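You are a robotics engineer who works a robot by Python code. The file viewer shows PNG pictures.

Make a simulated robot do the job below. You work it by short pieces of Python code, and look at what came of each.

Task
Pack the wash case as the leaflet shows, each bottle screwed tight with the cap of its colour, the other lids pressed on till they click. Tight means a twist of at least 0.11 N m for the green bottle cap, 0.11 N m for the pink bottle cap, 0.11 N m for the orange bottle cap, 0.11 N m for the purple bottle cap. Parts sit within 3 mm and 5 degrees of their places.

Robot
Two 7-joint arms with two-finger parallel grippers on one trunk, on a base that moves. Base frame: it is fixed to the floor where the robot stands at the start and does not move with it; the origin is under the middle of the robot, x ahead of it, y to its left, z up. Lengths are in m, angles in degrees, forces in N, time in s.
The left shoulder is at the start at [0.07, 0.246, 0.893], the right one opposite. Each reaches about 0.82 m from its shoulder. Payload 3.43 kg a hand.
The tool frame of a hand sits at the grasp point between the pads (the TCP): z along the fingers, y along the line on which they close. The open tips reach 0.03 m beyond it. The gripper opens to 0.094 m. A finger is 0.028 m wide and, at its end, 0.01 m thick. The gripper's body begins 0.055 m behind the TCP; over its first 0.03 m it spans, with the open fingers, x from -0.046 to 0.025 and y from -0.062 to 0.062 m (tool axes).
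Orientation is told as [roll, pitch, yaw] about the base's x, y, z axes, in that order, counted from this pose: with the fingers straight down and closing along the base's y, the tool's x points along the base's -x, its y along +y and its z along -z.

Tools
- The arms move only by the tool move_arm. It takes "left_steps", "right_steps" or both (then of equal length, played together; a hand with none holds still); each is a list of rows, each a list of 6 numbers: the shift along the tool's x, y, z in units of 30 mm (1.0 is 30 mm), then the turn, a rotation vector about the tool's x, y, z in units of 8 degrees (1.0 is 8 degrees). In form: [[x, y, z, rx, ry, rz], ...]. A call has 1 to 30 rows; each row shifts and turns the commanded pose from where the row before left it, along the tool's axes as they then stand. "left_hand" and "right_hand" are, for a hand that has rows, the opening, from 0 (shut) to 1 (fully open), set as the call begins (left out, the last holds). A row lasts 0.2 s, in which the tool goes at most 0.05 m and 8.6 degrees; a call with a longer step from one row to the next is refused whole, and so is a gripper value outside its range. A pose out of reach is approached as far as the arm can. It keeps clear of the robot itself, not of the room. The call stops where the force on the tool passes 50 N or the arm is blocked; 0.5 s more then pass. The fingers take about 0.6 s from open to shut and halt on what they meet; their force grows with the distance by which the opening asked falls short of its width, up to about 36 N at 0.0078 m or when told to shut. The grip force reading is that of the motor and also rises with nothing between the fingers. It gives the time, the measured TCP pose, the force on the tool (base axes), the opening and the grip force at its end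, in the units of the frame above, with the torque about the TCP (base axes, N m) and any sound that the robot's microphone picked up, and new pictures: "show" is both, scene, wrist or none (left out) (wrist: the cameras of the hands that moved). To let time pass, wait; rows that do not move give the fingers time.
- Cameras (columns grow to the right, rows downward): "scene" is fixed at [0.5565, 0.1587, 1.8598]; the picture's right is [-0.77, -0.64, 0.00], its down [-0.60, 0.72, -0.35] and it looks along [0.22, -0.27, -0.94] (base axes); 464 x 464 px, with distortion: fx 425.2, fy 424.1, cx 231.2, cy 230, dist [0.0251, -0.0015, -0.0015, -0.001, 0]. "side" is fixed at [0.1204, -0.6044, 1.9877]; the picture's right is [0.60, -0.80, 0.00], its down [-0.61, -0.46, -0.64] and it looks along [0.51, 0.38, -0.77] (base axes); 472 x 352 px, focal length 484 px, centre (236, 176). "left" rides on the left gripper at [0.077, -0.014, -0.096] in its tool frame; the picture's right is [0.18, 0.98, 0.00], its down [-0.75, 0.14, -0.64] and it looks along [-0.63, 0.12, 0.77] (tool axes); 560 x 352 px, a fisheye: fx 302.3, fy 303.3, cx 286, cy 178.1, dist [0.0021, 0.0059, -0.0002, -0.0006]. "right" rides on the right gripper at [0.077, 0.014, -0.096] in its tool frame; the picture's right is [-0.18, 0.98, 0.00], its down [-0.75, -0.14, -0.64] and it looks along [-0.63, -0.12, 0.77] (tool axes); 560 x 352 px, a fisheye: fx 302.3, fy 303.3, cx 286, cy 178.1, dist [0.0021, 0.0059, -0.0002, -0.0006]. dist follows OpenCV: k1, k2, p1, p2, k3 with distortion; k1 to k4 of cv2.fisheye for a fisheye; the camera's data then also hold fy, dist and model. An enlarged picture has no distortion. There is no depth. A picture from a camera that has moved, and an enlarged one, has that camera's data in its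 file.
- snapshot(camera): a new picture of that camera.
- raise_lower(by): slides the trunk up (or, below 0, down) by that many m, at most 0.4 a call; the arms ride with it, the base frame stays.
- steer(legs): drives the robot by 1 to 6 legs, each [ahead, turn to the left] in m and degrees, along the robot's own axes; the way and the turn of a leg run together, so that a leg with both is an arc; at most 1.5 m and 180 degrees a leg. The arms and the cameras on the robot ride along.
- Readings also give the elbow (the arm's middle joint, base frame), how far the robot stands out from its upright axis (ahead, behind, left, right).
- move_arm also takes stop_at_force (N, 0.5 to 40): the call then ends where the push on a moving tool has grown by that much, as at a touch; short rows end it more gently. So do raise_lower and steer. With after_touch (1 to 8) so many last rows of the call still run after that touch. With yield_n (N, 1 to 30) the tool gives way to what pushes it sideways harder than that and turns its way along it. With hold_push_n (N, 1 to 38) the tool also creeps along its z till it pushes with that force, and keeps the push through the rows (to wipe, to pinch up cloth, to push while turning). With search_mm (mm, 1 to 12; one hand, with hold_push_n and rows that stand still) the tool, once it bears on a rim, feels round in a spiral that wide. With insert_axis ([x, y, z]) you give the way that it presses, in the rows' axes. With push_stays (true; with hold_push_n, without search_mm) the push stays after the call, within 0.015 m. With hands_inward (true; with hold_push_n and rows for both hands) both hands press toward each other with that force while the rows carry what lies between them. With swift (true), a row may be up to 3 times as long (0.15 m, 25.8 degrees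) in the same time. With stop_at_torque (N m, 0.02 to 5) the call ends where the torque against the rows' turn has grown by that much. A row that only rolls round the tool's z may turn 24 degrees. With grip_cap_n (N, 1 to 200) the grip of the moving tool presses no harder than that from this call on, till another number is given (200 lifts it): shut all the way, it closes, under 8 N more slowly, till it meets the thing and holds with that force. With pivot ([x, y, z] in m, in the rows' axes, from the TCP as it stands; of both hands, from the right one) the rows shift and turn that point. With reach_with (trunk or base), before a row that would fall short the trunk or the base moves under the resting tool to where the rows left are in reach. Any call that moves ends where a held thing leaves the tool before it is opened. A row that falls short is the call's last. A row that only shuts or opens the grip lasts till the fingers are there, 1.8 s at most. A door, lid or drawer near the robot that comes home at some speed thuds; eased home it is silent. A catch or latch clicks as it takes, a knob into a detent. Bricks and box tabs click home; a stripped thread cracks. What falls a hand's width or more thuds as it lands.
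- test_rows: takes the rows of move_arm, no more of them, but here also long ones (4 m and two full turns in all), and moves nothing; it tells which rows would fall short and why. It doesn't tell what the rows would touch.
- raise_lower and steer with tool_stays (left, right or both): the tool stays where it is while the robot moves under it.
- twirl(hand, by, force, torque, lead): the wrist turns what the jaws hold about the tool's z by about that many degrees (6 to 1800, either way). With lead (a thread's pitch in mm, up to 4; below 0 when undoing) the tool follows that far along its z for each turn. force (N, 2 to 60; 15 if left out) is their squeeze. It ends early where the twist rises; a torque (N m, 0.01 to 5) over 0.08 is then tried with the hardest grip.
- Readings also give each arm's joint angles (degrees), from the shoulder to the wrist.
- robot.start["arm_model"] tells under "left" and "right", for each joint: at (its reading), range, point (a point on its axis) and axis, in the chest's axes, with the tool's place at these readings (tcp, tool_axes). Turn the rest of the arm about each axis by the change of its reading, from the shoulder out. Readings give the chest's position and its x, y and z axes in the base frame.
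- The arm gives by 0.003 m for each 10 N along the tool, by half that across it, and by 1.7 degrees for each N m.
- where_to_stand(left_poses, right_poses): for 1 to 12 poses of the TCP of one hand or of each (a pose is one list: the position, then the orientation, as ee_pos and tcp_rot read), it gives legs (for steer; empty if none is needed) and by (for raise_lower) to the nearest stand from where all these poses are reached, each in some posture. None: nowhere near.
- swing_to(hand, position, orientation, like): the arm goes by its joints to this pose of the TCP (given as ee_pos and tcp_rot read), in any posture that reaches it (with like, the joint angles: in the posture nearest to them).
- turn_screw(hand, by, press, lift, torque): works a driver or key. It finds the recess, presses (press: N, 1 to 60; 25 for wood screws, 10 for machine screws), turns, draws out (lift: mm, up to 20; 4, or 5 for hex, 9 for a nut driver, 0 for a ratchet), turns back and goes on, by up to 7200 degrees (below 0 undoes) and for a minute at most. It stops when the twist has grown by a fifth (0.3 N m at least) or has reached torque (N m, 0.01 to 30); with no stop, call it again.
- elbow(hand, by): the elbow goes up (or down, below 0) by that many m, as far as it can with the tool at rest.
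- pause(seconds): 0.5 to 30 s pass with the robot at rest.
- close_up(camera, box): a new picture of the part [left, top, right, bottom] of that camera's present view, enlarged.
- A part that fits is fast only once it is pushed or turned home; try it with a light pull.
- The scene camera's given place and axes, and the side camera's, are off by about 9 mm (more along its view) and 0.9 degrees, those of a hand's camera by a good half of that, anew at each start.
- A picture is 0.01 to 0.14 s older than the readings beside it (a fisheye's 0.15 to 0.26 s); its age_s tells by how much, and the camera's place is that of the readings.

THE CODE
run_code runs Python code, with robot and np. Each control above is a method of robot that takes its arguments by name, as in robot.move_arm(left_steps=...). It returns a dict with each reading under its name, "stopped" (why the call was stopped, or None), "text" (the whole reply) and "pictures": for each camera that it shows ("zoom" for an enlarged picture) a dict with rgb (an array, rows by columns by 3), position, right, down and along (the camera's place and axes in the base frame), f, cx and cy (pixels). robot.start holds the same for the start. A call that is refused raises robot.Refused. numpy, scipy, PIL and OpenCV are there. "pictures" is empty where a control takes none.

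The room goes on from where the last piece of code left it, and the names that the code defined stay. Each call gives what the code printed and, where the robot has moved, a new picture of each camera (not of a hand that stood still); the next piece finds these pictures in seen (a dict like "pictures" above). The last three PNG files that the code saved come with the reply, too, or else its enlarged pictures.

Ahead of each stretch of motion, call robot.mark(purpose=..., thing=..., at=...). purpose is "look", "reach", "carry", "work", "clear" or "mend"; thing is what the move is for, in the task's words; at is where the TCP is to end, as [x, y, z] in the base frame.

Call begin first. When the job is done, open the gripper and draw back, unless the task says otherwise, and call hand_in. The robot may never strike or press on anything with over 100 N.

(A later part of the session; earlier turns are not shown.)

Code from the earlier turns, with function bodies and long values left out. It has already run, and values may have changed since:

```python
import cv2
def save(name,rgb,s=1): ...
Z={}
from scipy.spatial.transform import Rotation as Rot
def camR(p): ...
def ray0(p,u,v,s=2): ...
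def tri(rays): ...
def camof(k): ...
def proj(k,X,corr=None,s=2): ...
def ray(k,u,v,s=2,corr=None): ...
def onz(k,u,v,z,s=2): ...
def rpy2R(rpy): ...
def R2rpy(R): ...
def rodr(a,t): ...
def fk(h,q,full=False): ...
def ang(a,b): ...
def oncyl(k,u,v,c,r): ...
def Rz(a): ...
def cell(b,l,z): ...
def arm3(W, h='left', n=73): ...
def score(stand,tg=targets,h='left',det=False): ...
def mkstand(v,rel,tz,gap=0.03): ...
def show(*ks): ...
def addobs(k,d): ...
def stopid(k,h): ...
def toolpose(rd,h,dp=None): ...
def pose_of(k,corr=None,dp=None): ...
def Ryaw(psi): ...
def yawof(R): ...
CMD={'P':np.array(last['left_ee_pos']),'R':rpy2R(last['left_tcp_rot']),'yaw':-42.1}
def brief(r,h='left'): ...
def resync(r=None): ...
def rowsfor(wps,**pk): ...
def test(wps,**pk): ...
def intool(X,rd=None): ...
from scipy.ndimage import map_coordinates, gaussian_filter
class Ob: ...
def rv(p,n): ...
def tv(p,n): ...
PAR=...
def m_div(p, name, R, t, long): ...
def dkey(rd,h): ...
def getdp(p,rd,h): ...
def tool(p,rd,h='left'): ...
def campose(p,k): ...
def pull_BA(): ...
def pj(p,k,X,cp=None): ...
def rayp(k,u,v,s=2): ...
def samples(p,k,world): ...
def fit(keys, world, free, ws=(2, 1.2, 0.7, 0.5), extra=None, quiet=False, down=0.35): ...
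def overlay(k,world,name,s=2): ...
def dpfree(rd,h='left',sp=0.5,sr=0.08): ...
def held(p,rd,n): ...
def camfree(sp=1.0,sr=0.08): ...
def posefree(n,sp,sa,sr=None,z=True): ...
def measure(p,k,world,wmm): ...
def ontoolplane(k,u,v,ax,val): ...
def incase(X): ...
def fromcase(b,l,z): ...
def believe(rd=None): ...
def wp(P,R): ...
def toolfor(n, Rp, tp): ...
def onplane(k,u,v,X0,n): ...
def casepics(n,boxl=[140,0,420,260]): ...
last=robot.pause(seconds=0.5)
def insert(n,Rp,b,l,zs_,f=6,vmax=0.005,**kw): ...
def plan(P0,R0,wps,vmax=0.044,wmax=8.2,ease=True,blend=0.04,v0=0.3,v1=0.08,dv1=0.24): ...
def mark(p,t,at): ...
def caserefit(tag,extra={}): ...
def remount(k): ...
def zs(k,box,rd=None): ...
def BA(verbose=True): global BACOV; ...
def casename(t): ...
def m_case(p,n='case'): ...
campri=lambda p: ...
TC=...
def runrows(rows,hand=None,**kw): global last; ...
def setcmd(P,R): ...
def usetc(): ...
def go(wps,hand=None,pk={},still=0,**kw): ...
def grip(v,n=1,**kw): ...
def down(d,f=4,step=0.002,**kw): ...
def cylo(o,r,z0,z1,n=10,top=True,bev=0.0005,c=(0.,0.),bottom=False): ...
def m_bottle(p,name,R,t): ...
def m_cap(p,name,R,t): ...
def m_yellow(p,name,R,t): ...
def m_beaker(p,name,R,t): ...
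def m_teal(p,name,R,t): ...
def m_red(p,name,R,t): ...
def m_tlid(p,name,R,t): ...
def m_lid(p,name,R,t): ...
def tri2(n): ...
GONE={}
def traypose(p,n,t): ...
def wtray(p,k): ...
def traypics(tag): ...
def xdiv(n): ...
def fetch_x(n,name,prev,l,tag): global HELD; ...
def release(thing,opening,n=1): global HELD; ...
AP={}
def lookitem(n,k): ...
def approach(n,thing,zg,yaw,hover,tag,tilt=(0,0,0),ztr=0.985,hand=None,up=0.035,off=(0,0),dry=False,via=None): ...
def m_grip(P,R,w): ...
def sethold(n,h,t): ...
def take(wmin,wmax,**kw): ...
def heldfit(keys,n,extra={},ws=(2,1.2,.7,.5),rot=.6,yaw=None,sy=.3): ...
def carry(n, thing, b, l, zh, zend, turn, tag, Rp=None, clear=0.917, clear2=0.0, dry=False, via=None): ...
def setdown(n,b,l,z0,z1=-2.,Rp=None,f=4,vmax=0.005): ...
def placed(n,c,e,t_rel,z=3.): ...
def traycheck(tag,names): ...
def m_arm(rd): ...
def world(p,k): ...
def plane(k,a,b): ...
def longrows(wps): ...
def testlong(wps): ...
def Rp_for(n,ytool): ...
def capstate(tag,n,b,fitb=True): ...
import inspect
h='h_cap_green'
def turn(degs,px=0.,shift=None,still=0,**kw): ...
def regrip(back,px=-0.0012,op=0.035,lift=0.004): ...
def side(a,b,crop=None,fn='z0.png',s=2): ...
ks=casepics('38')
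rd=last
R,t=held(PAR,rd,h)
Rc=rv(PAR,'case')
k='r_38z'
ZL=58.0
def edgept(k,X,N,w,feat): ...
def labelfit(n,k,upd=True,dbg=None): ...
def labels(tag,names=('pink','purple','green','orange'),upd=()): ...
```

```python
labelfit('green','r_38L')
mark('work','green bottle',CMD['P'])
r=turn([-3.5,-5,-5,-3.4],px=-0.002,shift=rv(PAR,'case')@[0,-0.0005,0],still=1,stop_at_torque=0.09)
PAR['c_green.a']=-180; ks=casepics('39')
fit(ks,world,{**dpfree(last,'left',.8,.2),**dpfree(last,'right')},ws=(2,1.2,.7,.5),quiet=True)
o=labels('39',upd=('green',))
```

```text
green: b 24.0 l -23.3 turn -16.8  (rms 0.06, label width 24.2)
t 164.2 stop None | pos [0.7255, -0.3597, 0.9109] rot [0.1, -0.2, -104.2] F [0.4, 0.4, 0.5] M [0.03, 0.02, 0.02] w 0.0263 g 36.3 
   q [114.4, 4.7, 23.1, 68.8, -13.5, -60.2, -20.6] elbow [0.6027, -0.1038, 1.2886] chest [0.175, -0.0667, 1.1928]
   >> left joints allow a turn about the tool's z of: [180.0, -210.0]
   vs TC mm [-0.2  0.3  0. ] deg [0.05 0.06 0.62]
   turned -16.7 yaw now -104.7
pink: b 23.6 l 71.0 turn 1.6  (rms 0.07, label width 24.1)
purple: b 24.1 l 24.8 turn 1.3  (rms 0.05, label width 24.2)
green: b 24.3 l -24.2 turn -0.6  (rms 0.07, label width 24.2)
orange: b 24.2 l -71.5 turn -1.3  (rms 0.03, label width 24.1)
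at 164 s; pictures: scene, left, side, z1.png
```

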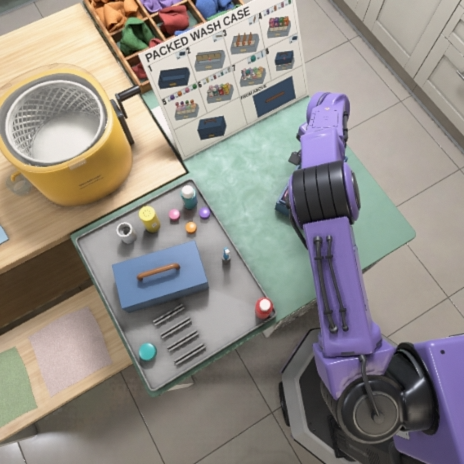

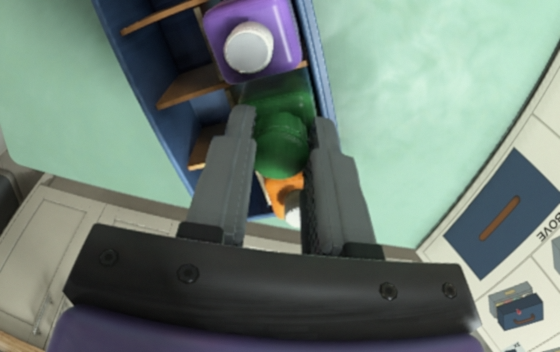

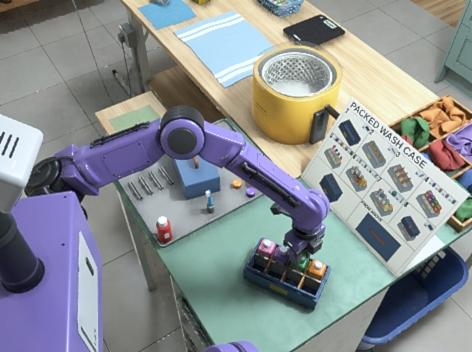

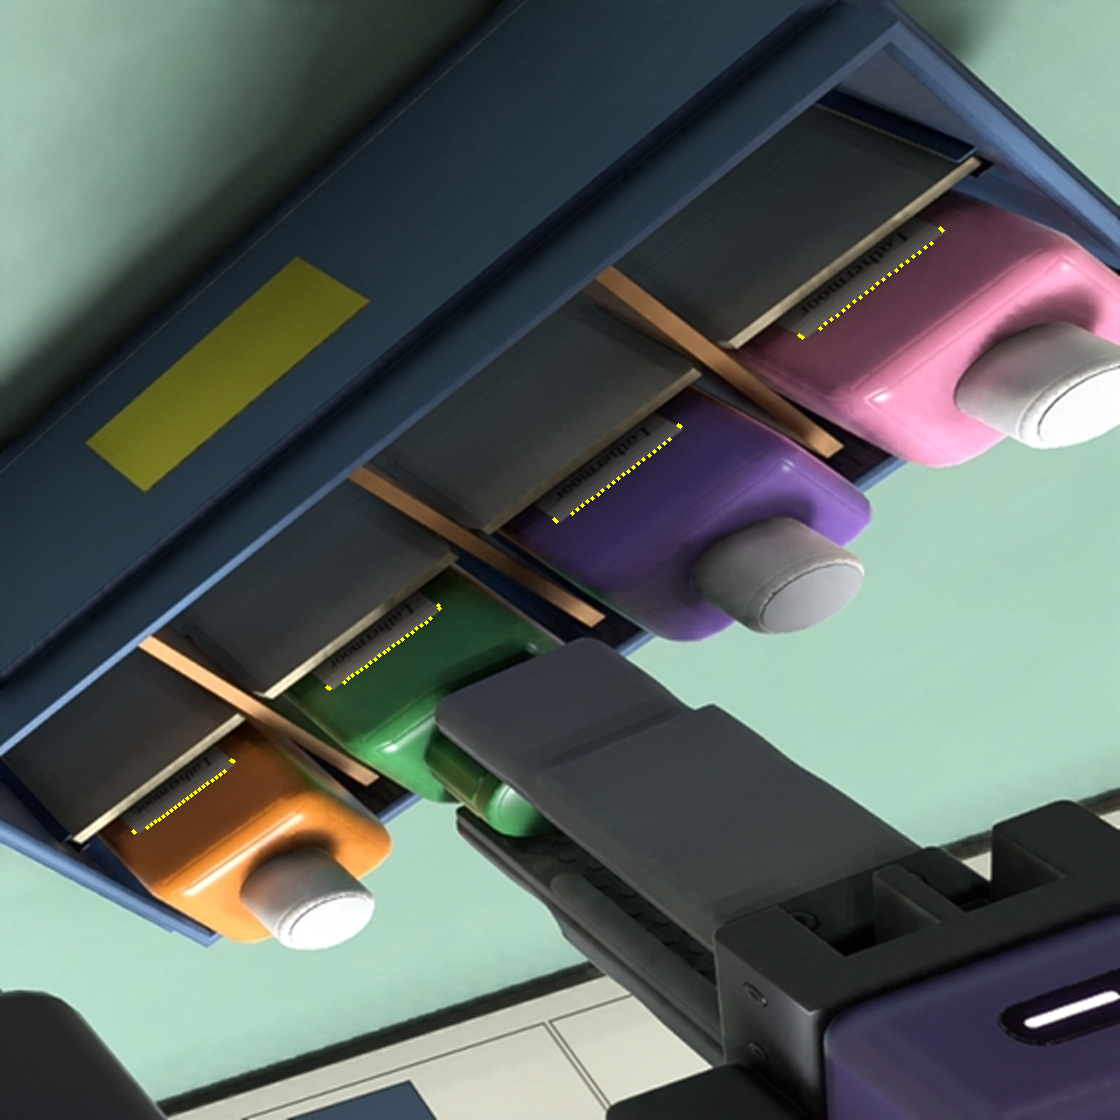

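```python
traycheck('40',[])
approach('cap_purple','purple bottle cap',0.0115,0,0.024,'41',ztr=0.97,dry=True)
print(traypose(PAR,'cap_purple',last['time'])[1])
```

```text
19 rows: every row is in reach
[ 0.8648 -0.1014  0.8053]
at 164 s; pictures: scene, side, z2.png
```

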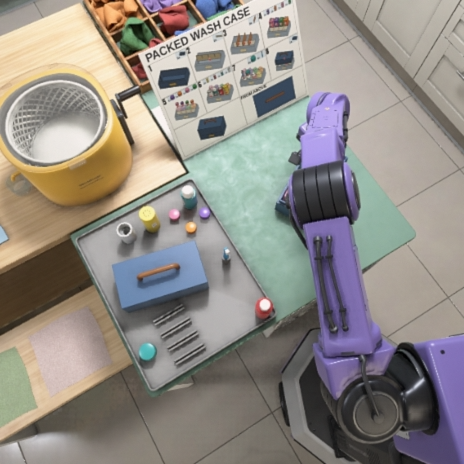

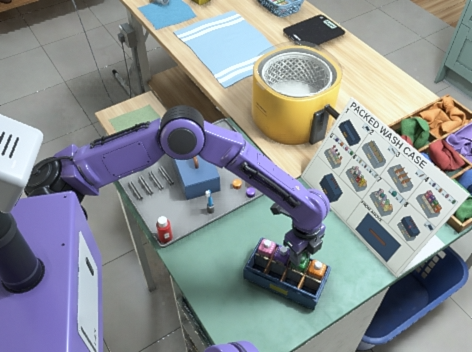

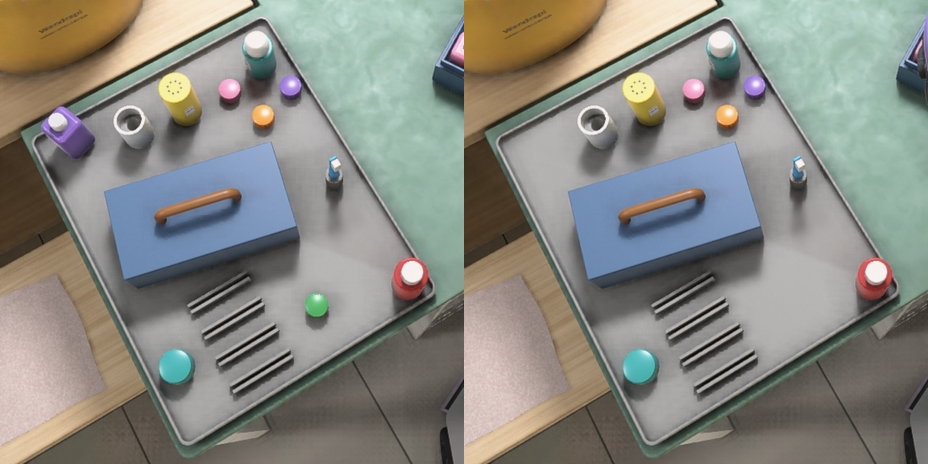

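```python
t_rel=release('green bottle cap',0.042)
placed('cap_green',[PAR['c_green.x'],PAR['c_green.y']],[0],t_rel,z=76.)
approach('cap_purple','purple bottle cap',0.0115,0,0.024,'41',ztr=0.97,hand=0.042/0.094)
caserefit('41a'); o=labels('41')
```

```text
t 164.7 stop None | pos [0.7254, -0.3584, 0.9112] rot [0.1, -0.2, -104.1] F [-0.2, 0.2, 0.9] M [0.0, -0.03, -0.02] w 0.0423 g 0.1 
   q [114.4, 4.7, 23.1, 68.7, -13.4, -60.3, -20.6] elbow [0.6023, -0.1067, 1.2881] chest [0.175, -0.0668, 1.1928]
   >> left joints allow a turn about the tool's z of: [180.0, -210.0]
   vs TC mm [-0.1  1.3  0.3] deg [0.05 0.05 0.63]
t 169.1 stop None | pos [0.861, -0.0999, 0.8676] rot [-0.3, 0.1, 0.5] F [0.0, 0.2, -0.1] M [-0.01, 0.04, 0.01] w 0.0423 g 0.1 
   q [120.4, 21.7, -9.1, 80.4, 7.6, -44.0, 33.8] elbow [0.6479, -0.012, 1.3046] chest [0.1755, -0.0676, 1.1941]
   >> left joints allow a turn about the tool's z of: [250.0, -160.0]
   vs TC mm [-3.8  1.5 -3.2] deg [-0.3  0.1  0.5]
   vs aim mm [-3.8  1.5 -3.2]
n {'l_41': 30} med|r| 0.26
t_cap_purple.x=866.69(0.38)  t_cap_purple.y=-102.96(0.15)
   dp_left_169.10 [-0.    0.    0.02  0.    0.    0.  ] [0.01 0.01 0.48 0.01 0.01 0.01]
   moved by [ 0.3725 -0.4517]
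n {'sc_41a': 414, 'si_41a': 507, 'r_41a': 401} med|r| 0.76
case.x=696.95(0.05)  case.y=-341.17(0.05)  case.a=10.07(0.04)
   dp_right_169.10 [ 0.2  -0.05 -0.27 -0.    0.03 -0.03] [0.35 0.38 0.39 0.05 0.05 0.05]
pink: b 23.6 l 71.1 turn 2.0  (rms 0.04, label width 24.1)
purple: b 24.2 l 24.7 turn 1.3  (rms 0.02, label width 24.3)
green: b 24.2 l -24.1 turn -0.0  (rms 0.05, label width 24.3)
orange: b 24.2 l -71.4 turn -0.9  (rms 0.06, label width 24.2)
at 169 s; pictures: scene, left, side, z0.png, z1.png
```

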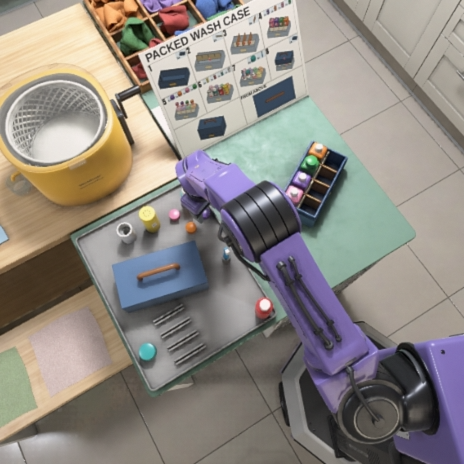

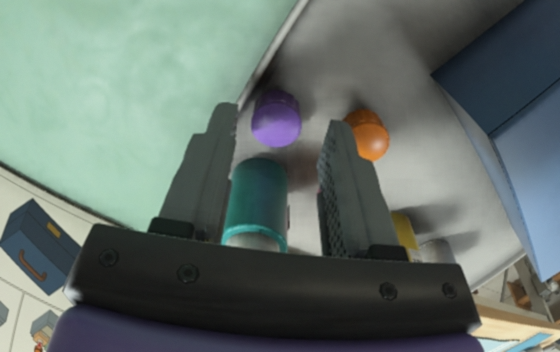

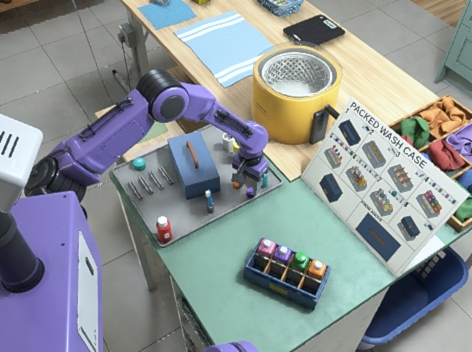

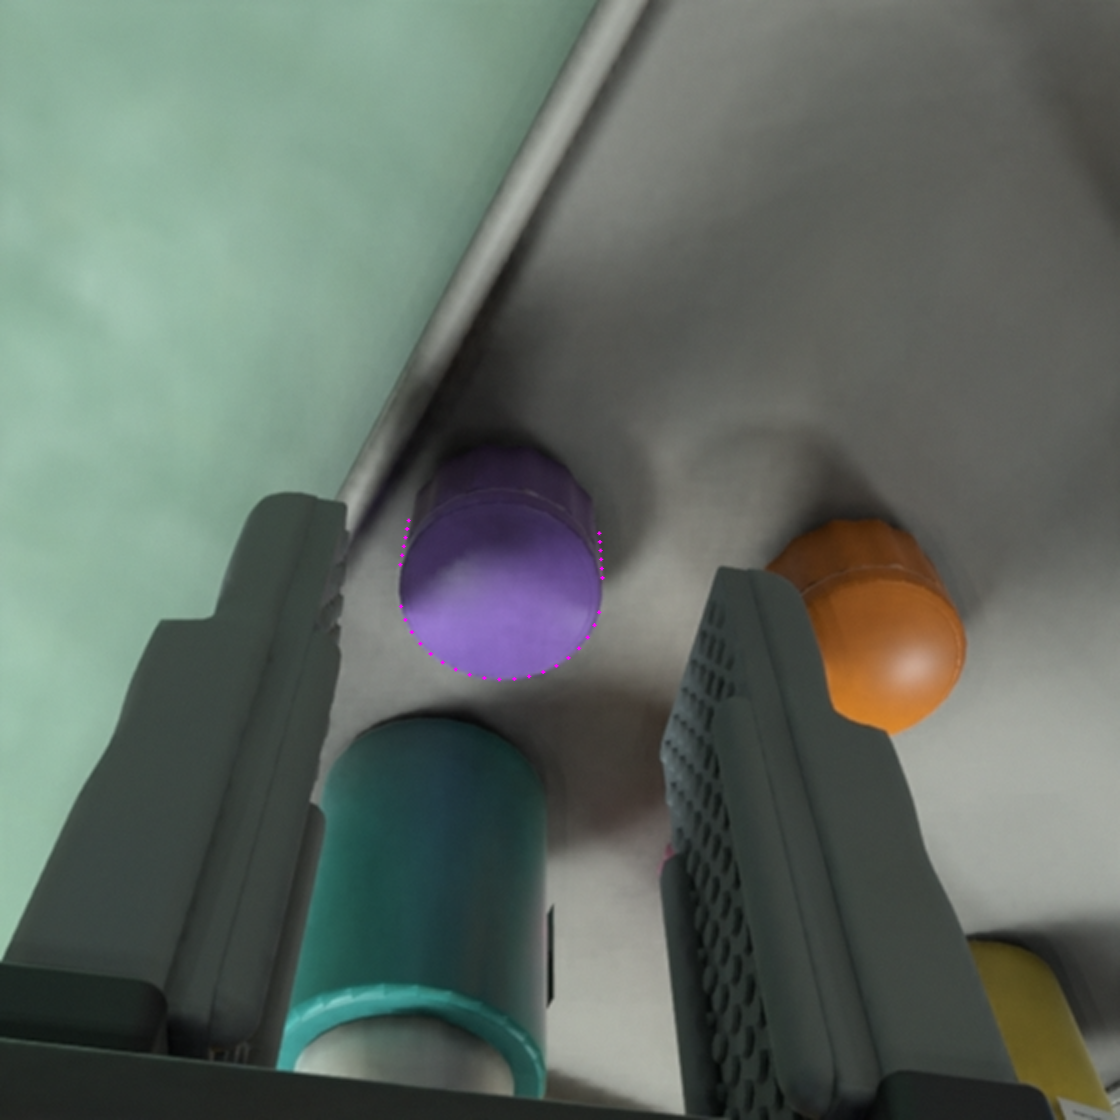

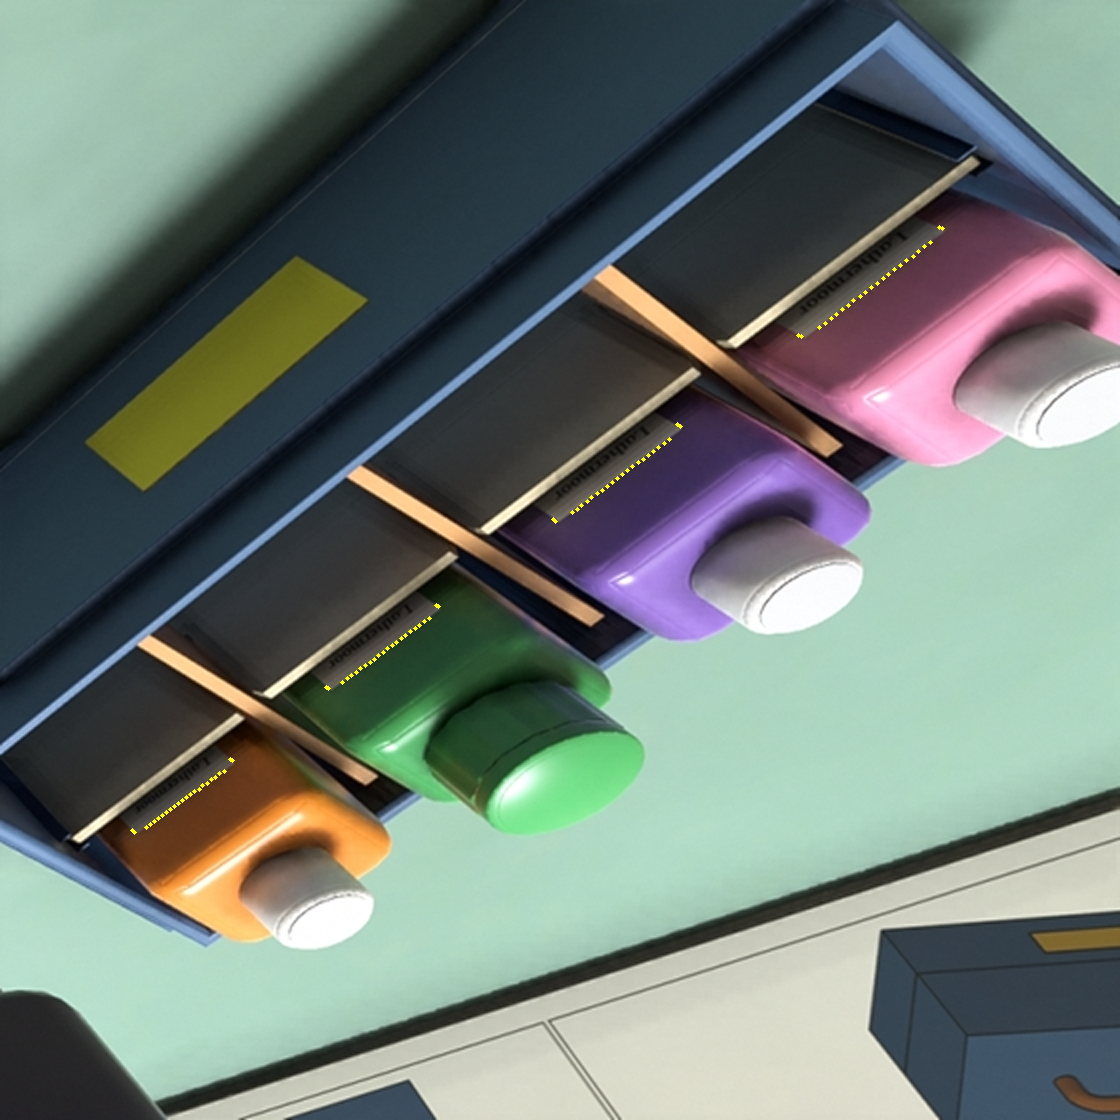

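```python
def take(wmin,wmax,f=None,**kw):
    n=AP['n']; believe(); R,X=traypose(PAR,n,last['time']); Rt=Ryaw(AP['yaw'])@Rot.from_rotvec(np.radians(AP['tilt'])).as_matrix()
    G=X+[0,0,AP['zg']]-Rt@[AP['off'][0],AP['off'][1],0.03]; d=CMD['P'][2]-G[2]; t0=wp(CMD['P'],CMD['R'])
    r=go([(G+[0,0,d*0.55],AP['yaw'],AP['tilt']),(G,AP['yaw'],AP['tilt'])],pk=dict(vmax=0.014 if f is None else 0.005,v1=0.2 if f is None else .6,dv1=0.4),**({} if f is None else dict(stop_at_force=f))); assert r['stopped'] is None
    r=grip(0,**kw); assert wmin<r['left_width']<wmax; GONE[n]=r['time']-0.05; sethold(n,'h_'+n,r['time']-0.1)
X=traypose(PAR,'cap_purple',last['time'])[1]
A=[onplane('l_41',u,v,np.array([0,0,0.8143]),np.array([0,0,1.])) for u,v in[(625,5),(358,490)]]; d=A[1]-A[0]; d/=np.linalg.norm(d); print('rim dist',np.cross(d,X-A[0])[2]*1000)
AP['zg']=0.011
take(0.022,0.030,f=3)
zs('l_42',[170,10,410,250]); show('l_42')
```

```text
rim dist 22.07736533823976
t 171.0 stop None | pos [0.8657, -0.1019, 0.8473] rot [0.1, 0.1, 0.0] F [0.6, 0.0, 0.1] M [0.02, 0.01, -0.02] w 0.0423 g 0.1 
   q [116.0, 21.8, -7.9, 76.6, 7.7, -43.8, 33.4] elbow [0.6554, -0.0212, 1.2862] chest [0.1755, -0.0674, 1.1941]
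   >> left joints allow a turn about the tool's z of: [250.0, -160.0]
   vs TC mm [ 0.5 -0.1  1. ] deg [-0.15  0.18  0.43]
   vs aim mm [ 0.5 -0.   1. ]
t 171.5 stop None | pos [0.8659, -0.1021, 0.847] rot [0.0, 0.1, 0.0] F [0.6, 0.3, 0.3] M [0.01, 0.0, 0.04] w 0.0261 g 36.1 
   q [115.9, 21.8, -7.9, 76.5, 7.8, -43.9, 33.4] elbow [0.6561, -0.0171, 1.2853] chest [0.1756, -0.0675, 1.1941]
   >> left joints allow a turn about the tool's z of: [250.0, -160.0]
   vs TC mm [ 0.5 -0.3  0.3] deg [-0.23  0.16  0.36]
in hand [  0.6  -0.2 -41.7] [  -0.     0.1 -179.9]
at 172 s; pictures: scene, left, side, z0.png
```

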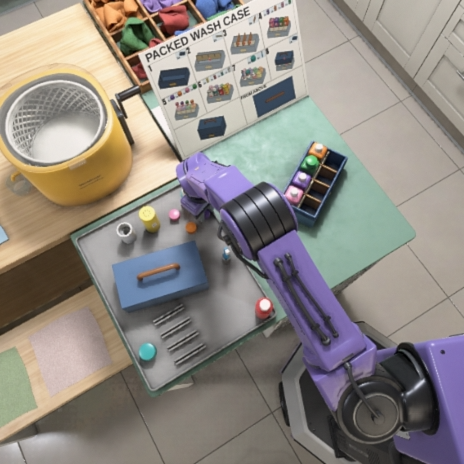

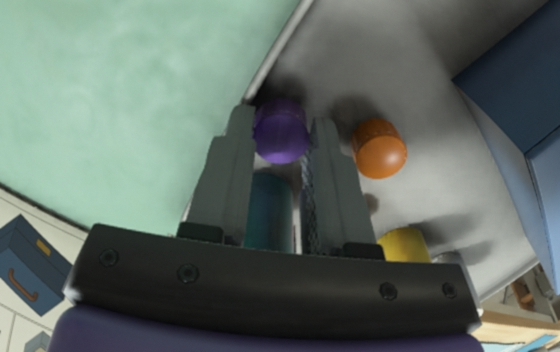

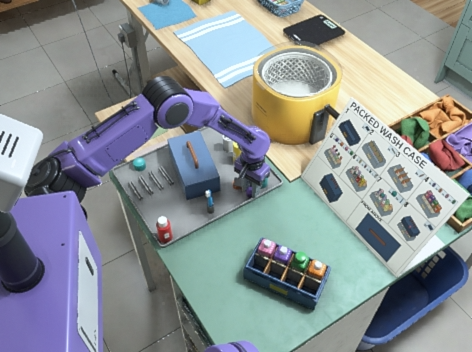

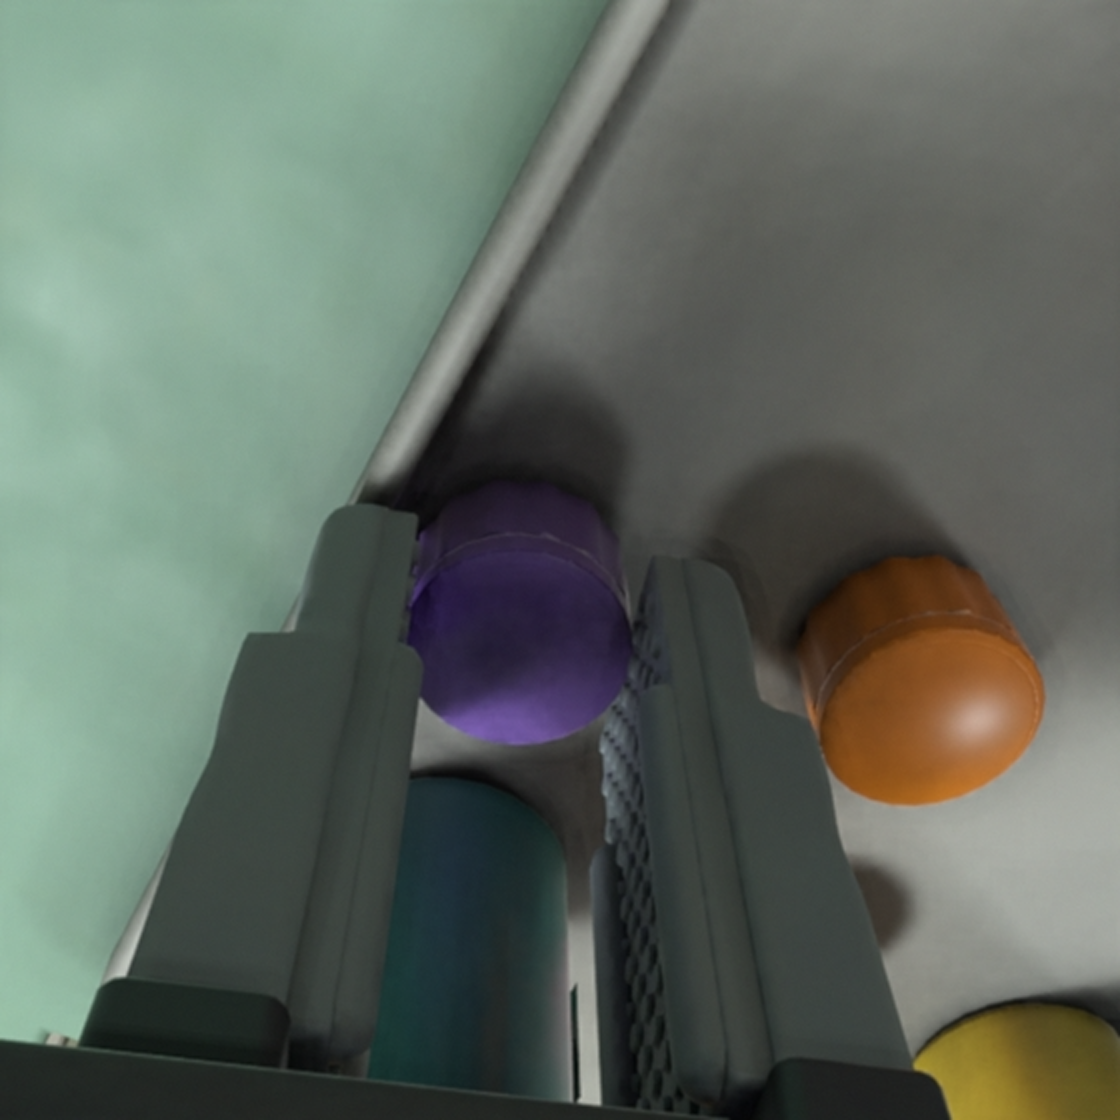

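```python
n='cap_purple'; h='h_'+n
for b_ in('pink','purple','orange'): labelfit(b_,'r_41L')
carry(n,'purple bottle cap',24.1,24.65,94,81,100,'43',Rp=Rp_for(n,100),dry=True)
ks=carry(n,'purple bottle cap',24.1,24.65,94,81,100,'43',Rp=Rp_for(n,100))
R,t=heldfit(ks,h,yaw=.01,rot=1.,extra={'c_purple.x':(None,.4),'c_purple.y':(None,.4)})
overlay(ks[0],world,'z0.png'); overlay(ks[2],world,'z1.png')
```

```text
pink: b 23.6 l 71.1 turn 2.0  (rms 0.04, label width 24.1)
purple: b 24.2 l 24.7 turn 1.3  (rms 0.02, label width 24.3)
orange: b 24.2 l -71.4 turn -0.9  (rms 0.06, label width 24.2)
hover (array([ 0.7162, -0.312 ,  0.9377]), np.float64(100.00000022090056), array([-0. ,  0.1,  0. ]))
19 rows: every row is in reach
hover (array([ 0.7162, -0.312 ,  0.9377]), np.float64(100.00000022090056), array([-0. ,  0.1,  0. ]))
t 175.7 stop None | pos [0.7198, -0.313, 0.94] rot [0.2, 0.0, 100.4] F [-0.7, 0.1, -1.0] M [-0.02, -0.02, 0.0] w 0.0261 g 36.4 
   q [127.7, -16.1, -6.0, 83.1, 34.8, -54.0, 151.3] elbow [0.5177, -0.15, 1.3411] chest [0.1749, -0.0663, 1.1922]
   >> left joints allow a turn about the tool's z of: [360.0, -20.0]
   vs TC mm [ 3.6 -1.   2.3] deg [0.06 0.21 0.4 ]
   vs aim mm [ 3.6 -1.   2.3]
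n {'l_43': 263, 'si_43': 490, 'r_43': 394, 'sc_43': 320} med|r| 0.98
h_cap_purple.x=0.50(0.49)  h_cap_purple.z=-41.69(0.58)  h_cap_purple.y=-0.06(0.23)  h_cap_purple.a=-179.85(0.01)  h_cap_purple.rx=0.13(0.94)  h_cap_purple.ry=0.08(0.98)  c_purple.x=23.93(0.21)  c_purple.y=24.70(0.16)
   dp_left_175.70 [-0.02 -1.1  -0.34 -0.02  0.03 -0.02] [0.16 0.16 0.21 0.08 0.1  0.07]
   dp_right_175.70 [ 0.28 -0.02 -0.28 -0.    0.02 -0.04] [0.36 0.38 0.4  0.05 0.05 0.05]
held in case [26.99 22.16 95.9 ] rot [90.46  0.11  0.07]
at 176 s; pictures: scene, left, side, z0.png, z1.png
```

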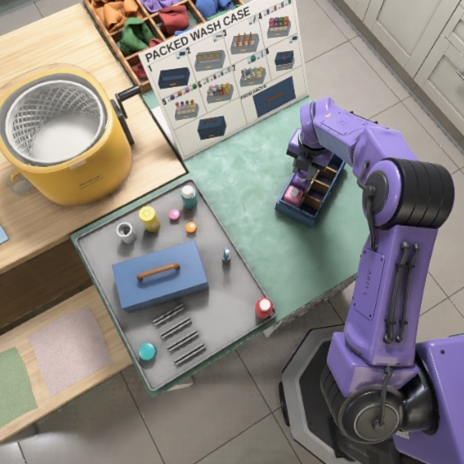

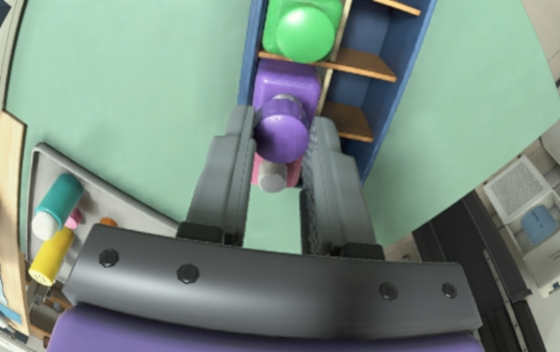

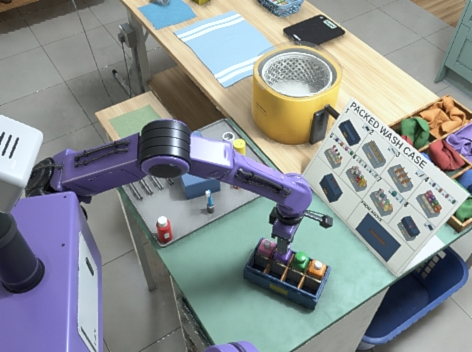

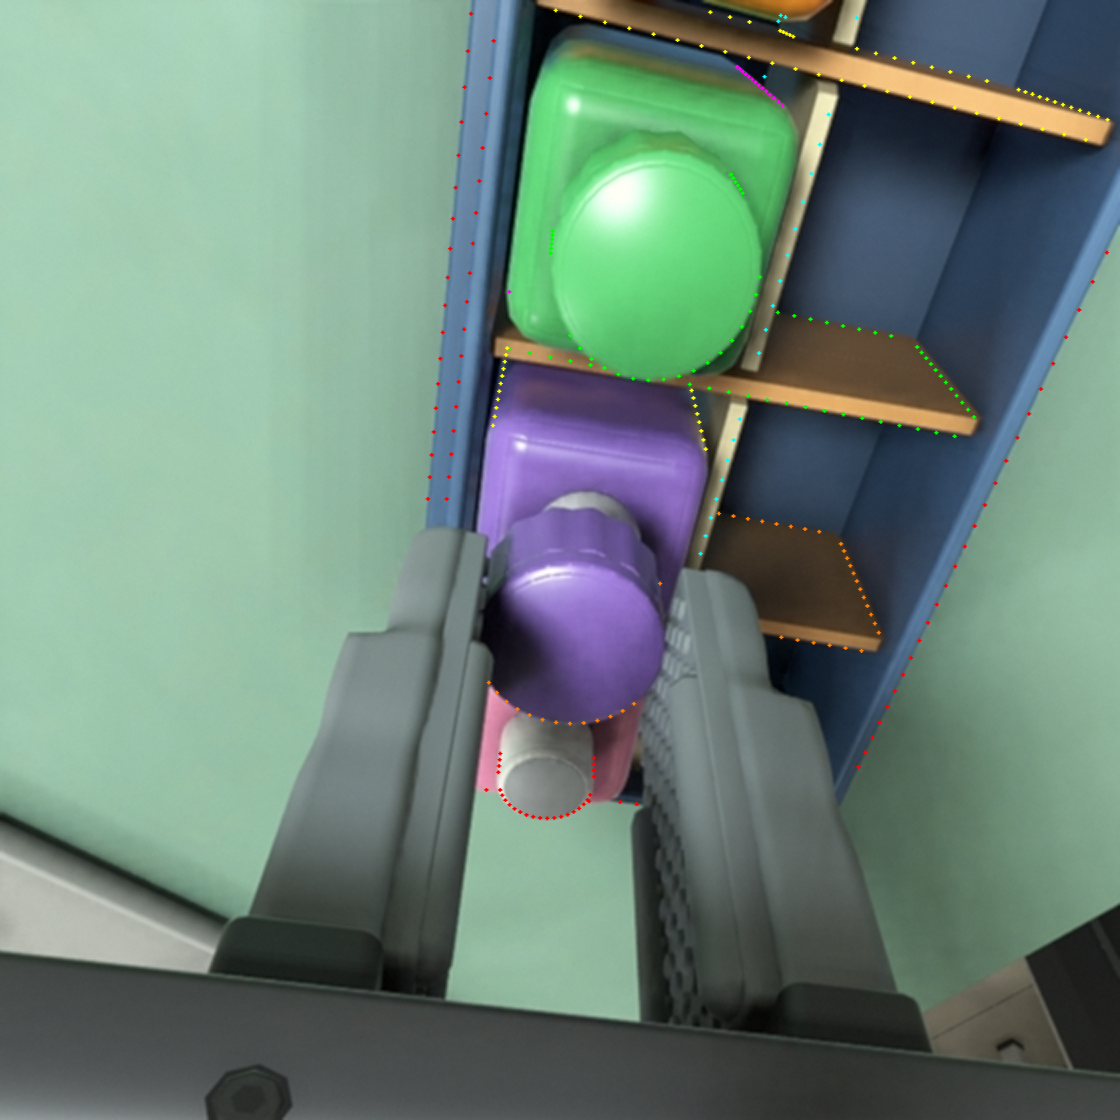

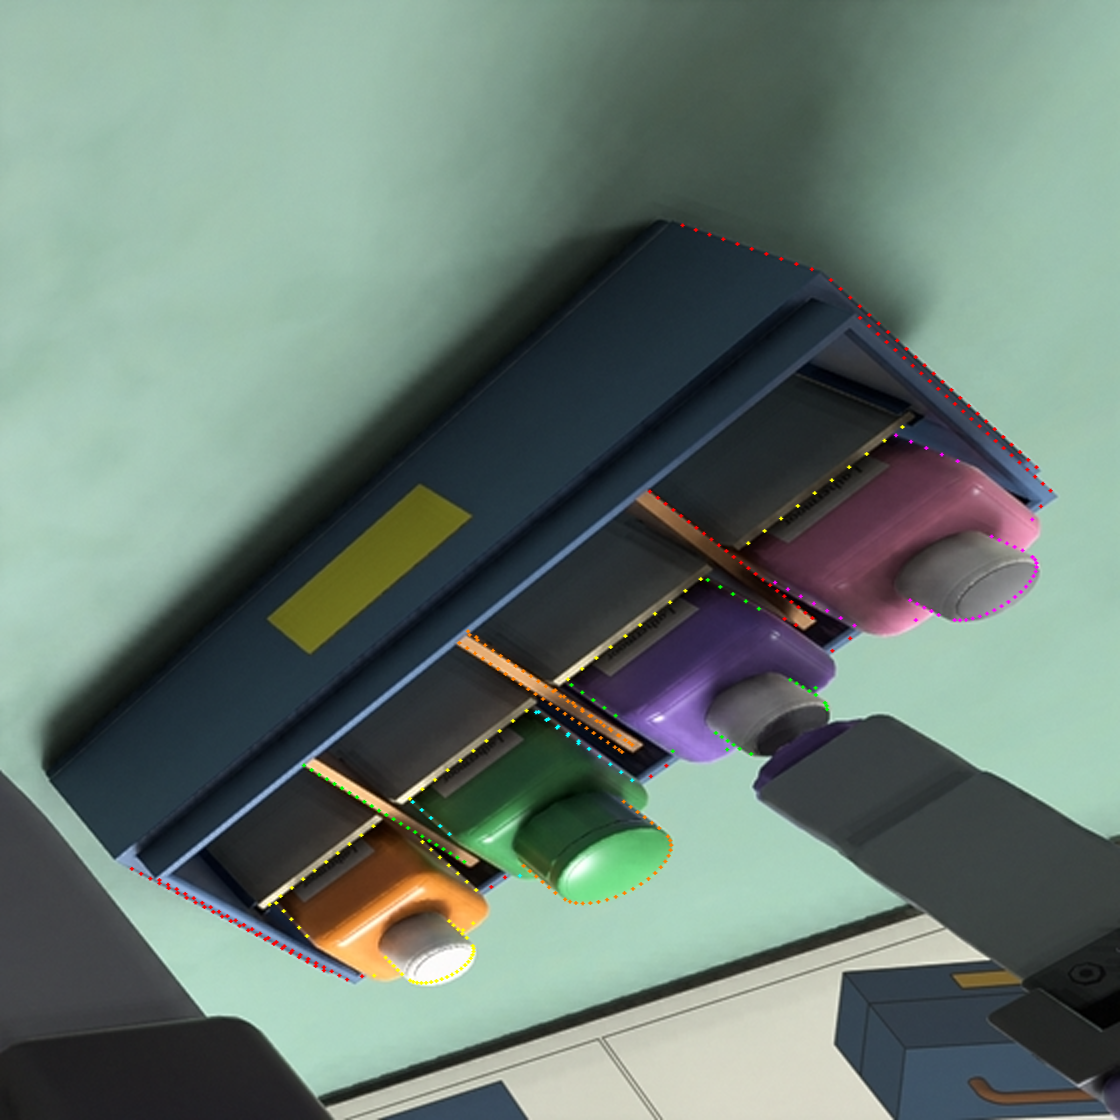

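```python
def capline(n,bn,psi,z,tag):
    h='h_'+n; believe(); Rp=Rp_for(n,psi); W=wp(*toolfor(h,Rp,fromcase(PAR['c_%s.x'%bn],PAR['c_%s.y'%bn],z)))
    r=go([W],still=1); ks=casepics(tag); R,t=heldfit(ks,h,yaw=.01,rot=.3); print('off',(incase(t)[:2]-[PAR['c_%s.x'%bn],PAR['c_%s.y'%bn]]).round(2)); return ks
PAR[h+'.rx']=PAR[h+'.ry']=0.
ks=capline(n,'purple',110,91,'44'); overlay(ks[0],world,'z0.png')
```

```text
t 177.2 stop None | pos [0.715, -0.3116, 0.9335] rot [-0.3, 0.2, 110.1] F [0.2, 0.3, 0.8] M [-0.01, 0.0, 0.02] w 0.0261 g 36.1 
   q [127.9, -18.0, -7.1, 84.8, 37.4, -52.5, 159.0] elbow [0.5111, -0.1551, 1.3386] chest [0.1751, -0.0663, 1.1922]
   >> left joints allow a turn about the tool's z of: [360.0, -10.0]
   vs TC mm [-1.1 -0.5 -1.6] deg [-0.05 -0.13  0.42]
   vs aim mm [-1.1  0.6 -1.3]
n {'l_44': 294, 'si_44': 476, 'r_44': 384, 'sc_44': 304} med|r| 0.94
h_cap_purple.x=0.30(0.51)  h_cap_purple.z=-41.59(0.61)  h_cap_purple.y=-0.02(0.25)  h_cap_purple.a=-179.85(0.01)  h_cap_purple.rx=0.00(0.30)  h_cap_purple.ry=-0.00(0.30)
   dp_left_177.20 [ 0.34  0.37 -0.6   0.04 -0.01 -0.09] [0.16 0.14 0.23 0.09 0.1  0.09]
   dp_right_177.20 [ 0.17  0.   -0.31  0.01  0.04 -0.03] [0.35 0.38 0.39 0.05 0.05 0.04]
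held in case [23.61 25.89 89.23] rot [100.09  -0.35  -0.11]
off [-0.31  1.2 ]
at 177 s; pictures: scene, left, side, z0.png
```

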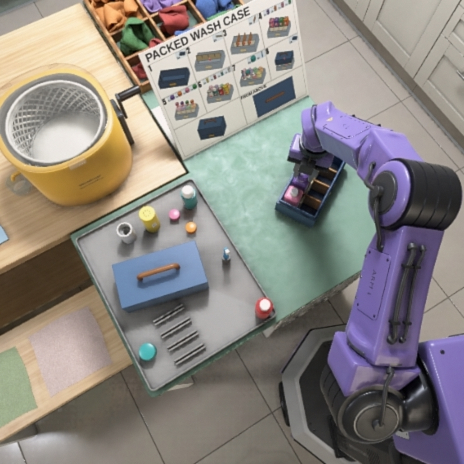

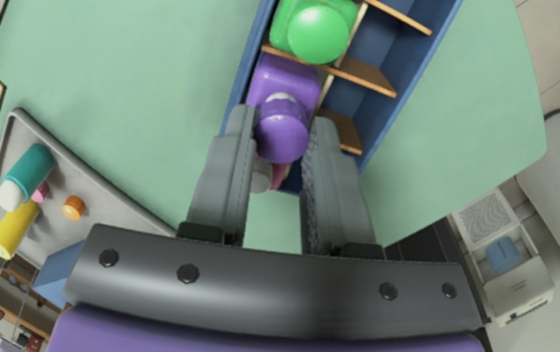

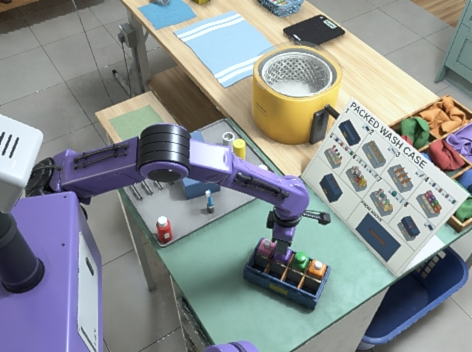

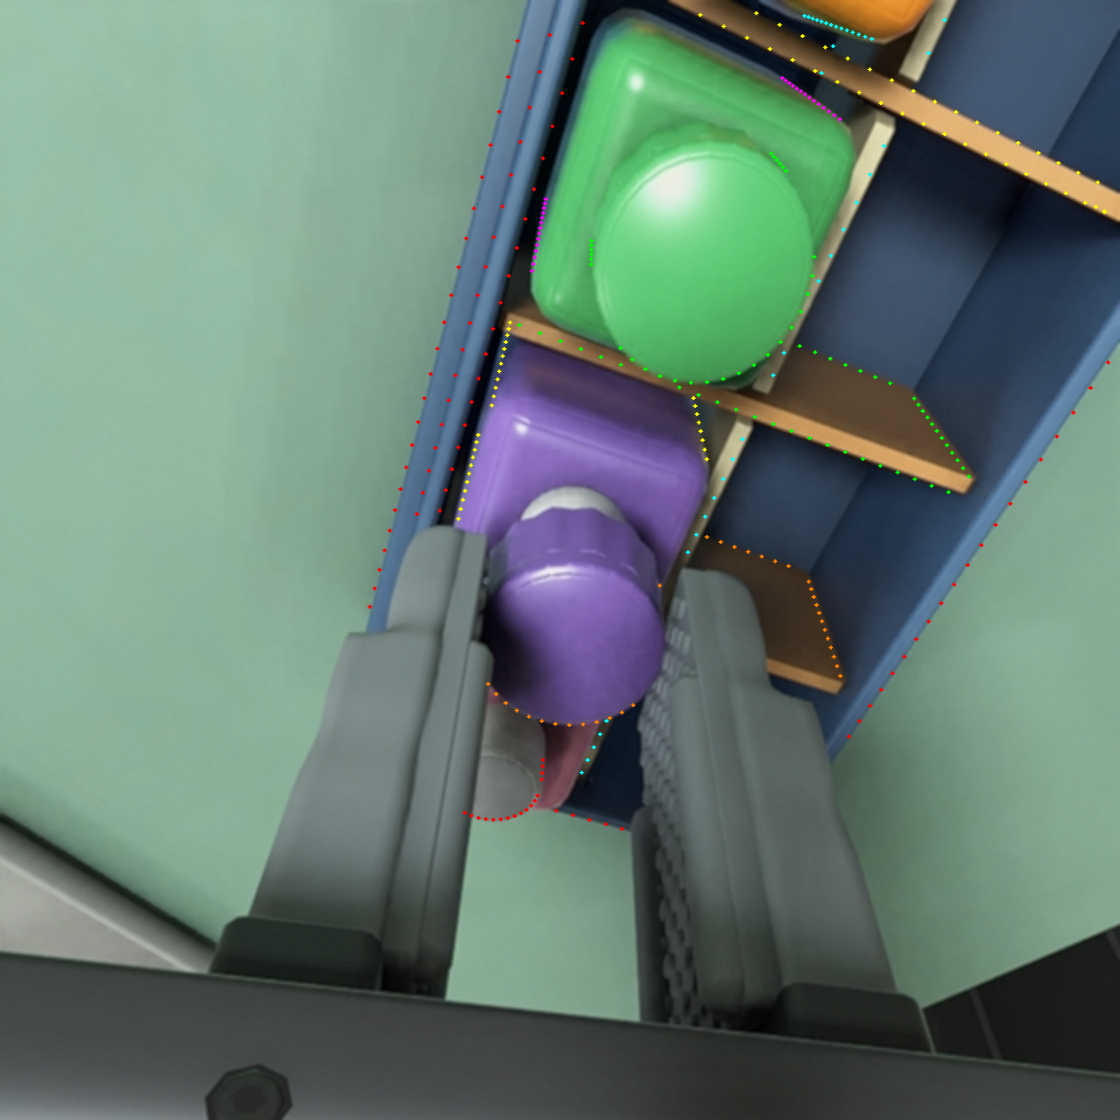

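```python
def capdown(n,bn,gain=0.75,d=0.015):
    h='h_'+n; R,t=held(PAR,last,h); off=np.r_[incase(t)[:2]-[PAR['c_%s.x'%bn],PAR['c_%s.y'%bn]],0]/1000; z0=incase(t)[2]; p0=last['left_ee_pos'][2]
    s=TC['R'].T@(rv(PAR,'case')@(-gain*off))/0.03; k=int(np.ceil(d/0.003))
    rows=[[s[0],s[1],0.0005/0.03,0,0,0]]+[[0,0,0.1,0,0,0]]*k
    mark('carry',n.split('_')[1]+' bottle cap',np.array(last['left_ee_pos'])-[0,0,(z0-81)/1000])
    r=runrows(rows,stop_at_force=3); usetc(); print('foot z about',round(z0+(r['left_ee_pos'][2]-p0)*1000,1)); return r
r=capdown(n,'purple'); ks=casepics('45'); R,t=heldfit(ks,h,yaw=.01,rot=.3); overlay(ks[0],world,'z0.png'); o=labels('45')
```

```text
t 178.9 stop stopped in row 6 (left hand): the force on the tool changed by as much as was asked; the commanded pose now lies on the row's line, as far along as the tool got | pos [0.7151, -0.3127, 0.9261] rot [-0.4, 0.1, 110.1] F [0.2, -0.4, 0.1] M [-0.03, -0.01, -0.03] w 0.0261 g 35.7 
   q [126.6, -18.1, -7.3, 84.0, 37.4, -52.0, 159.0] elbow [0.5132, -0.1547, 1.333] chest [0.1751, -0.0663, 1.1922]
   >> left joints allow a turn about the tool's z of: [360.0, -10.0]
   >> stopped in row 6 (left hand): the force on the tool changed by as much as was asked; the commanded pose now lies on the row's line, as far along as the tool got
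   vs TC mm [-1.1 -0.6  7.1] deg [ 0.09 -0.17  0.36]
foot z about 81.8
n {'l_45': 316, 'si_45': 468, 'r_45': 381, 'sc_45': 293} med|r| 0.91
h_cap_purple.x=0.30(0.49)  h_cap_purple.z=-41.55(0.60)  h_cap_purple.y=-0.04(0.24)  h_cap_purple.a=-179.85(0.01)  h_cap_purple.rx=0.01(0.30)  h_cap_purple.ry=-0.00(0.30)
   dp_left_178.90 [ 0.23  0.42 -0.98  0.05  0.   -0.02] [0.14 0.14 0.21 0.09 0.1  0.07]
   dp_right_178.90 [ 0.15  0.06 -0.31  0.01  0.04 -0.02] [0.35 0.38 0.39 0.05 0.05 0.04]
held in case [23.47 24.95 81.49] rot [100.16  -0.43   0.02]
pink: b 23.7 l 71.1 turn 1.7  (rms 0.06, label width 24.1)
purple: b 23.7 l 24.8 turn 1.2  (rms 0.03, label width 24.2)
green: b 24.3 l -24.0 turn -0.1  (rms 0.06, label width 24.2)
orange: b 24.3 l -71.5 turn -1.6  (rms 0.06, label width 24.1)
at 179 s; pictures: scene, left, side, z0.png, z1.png
```

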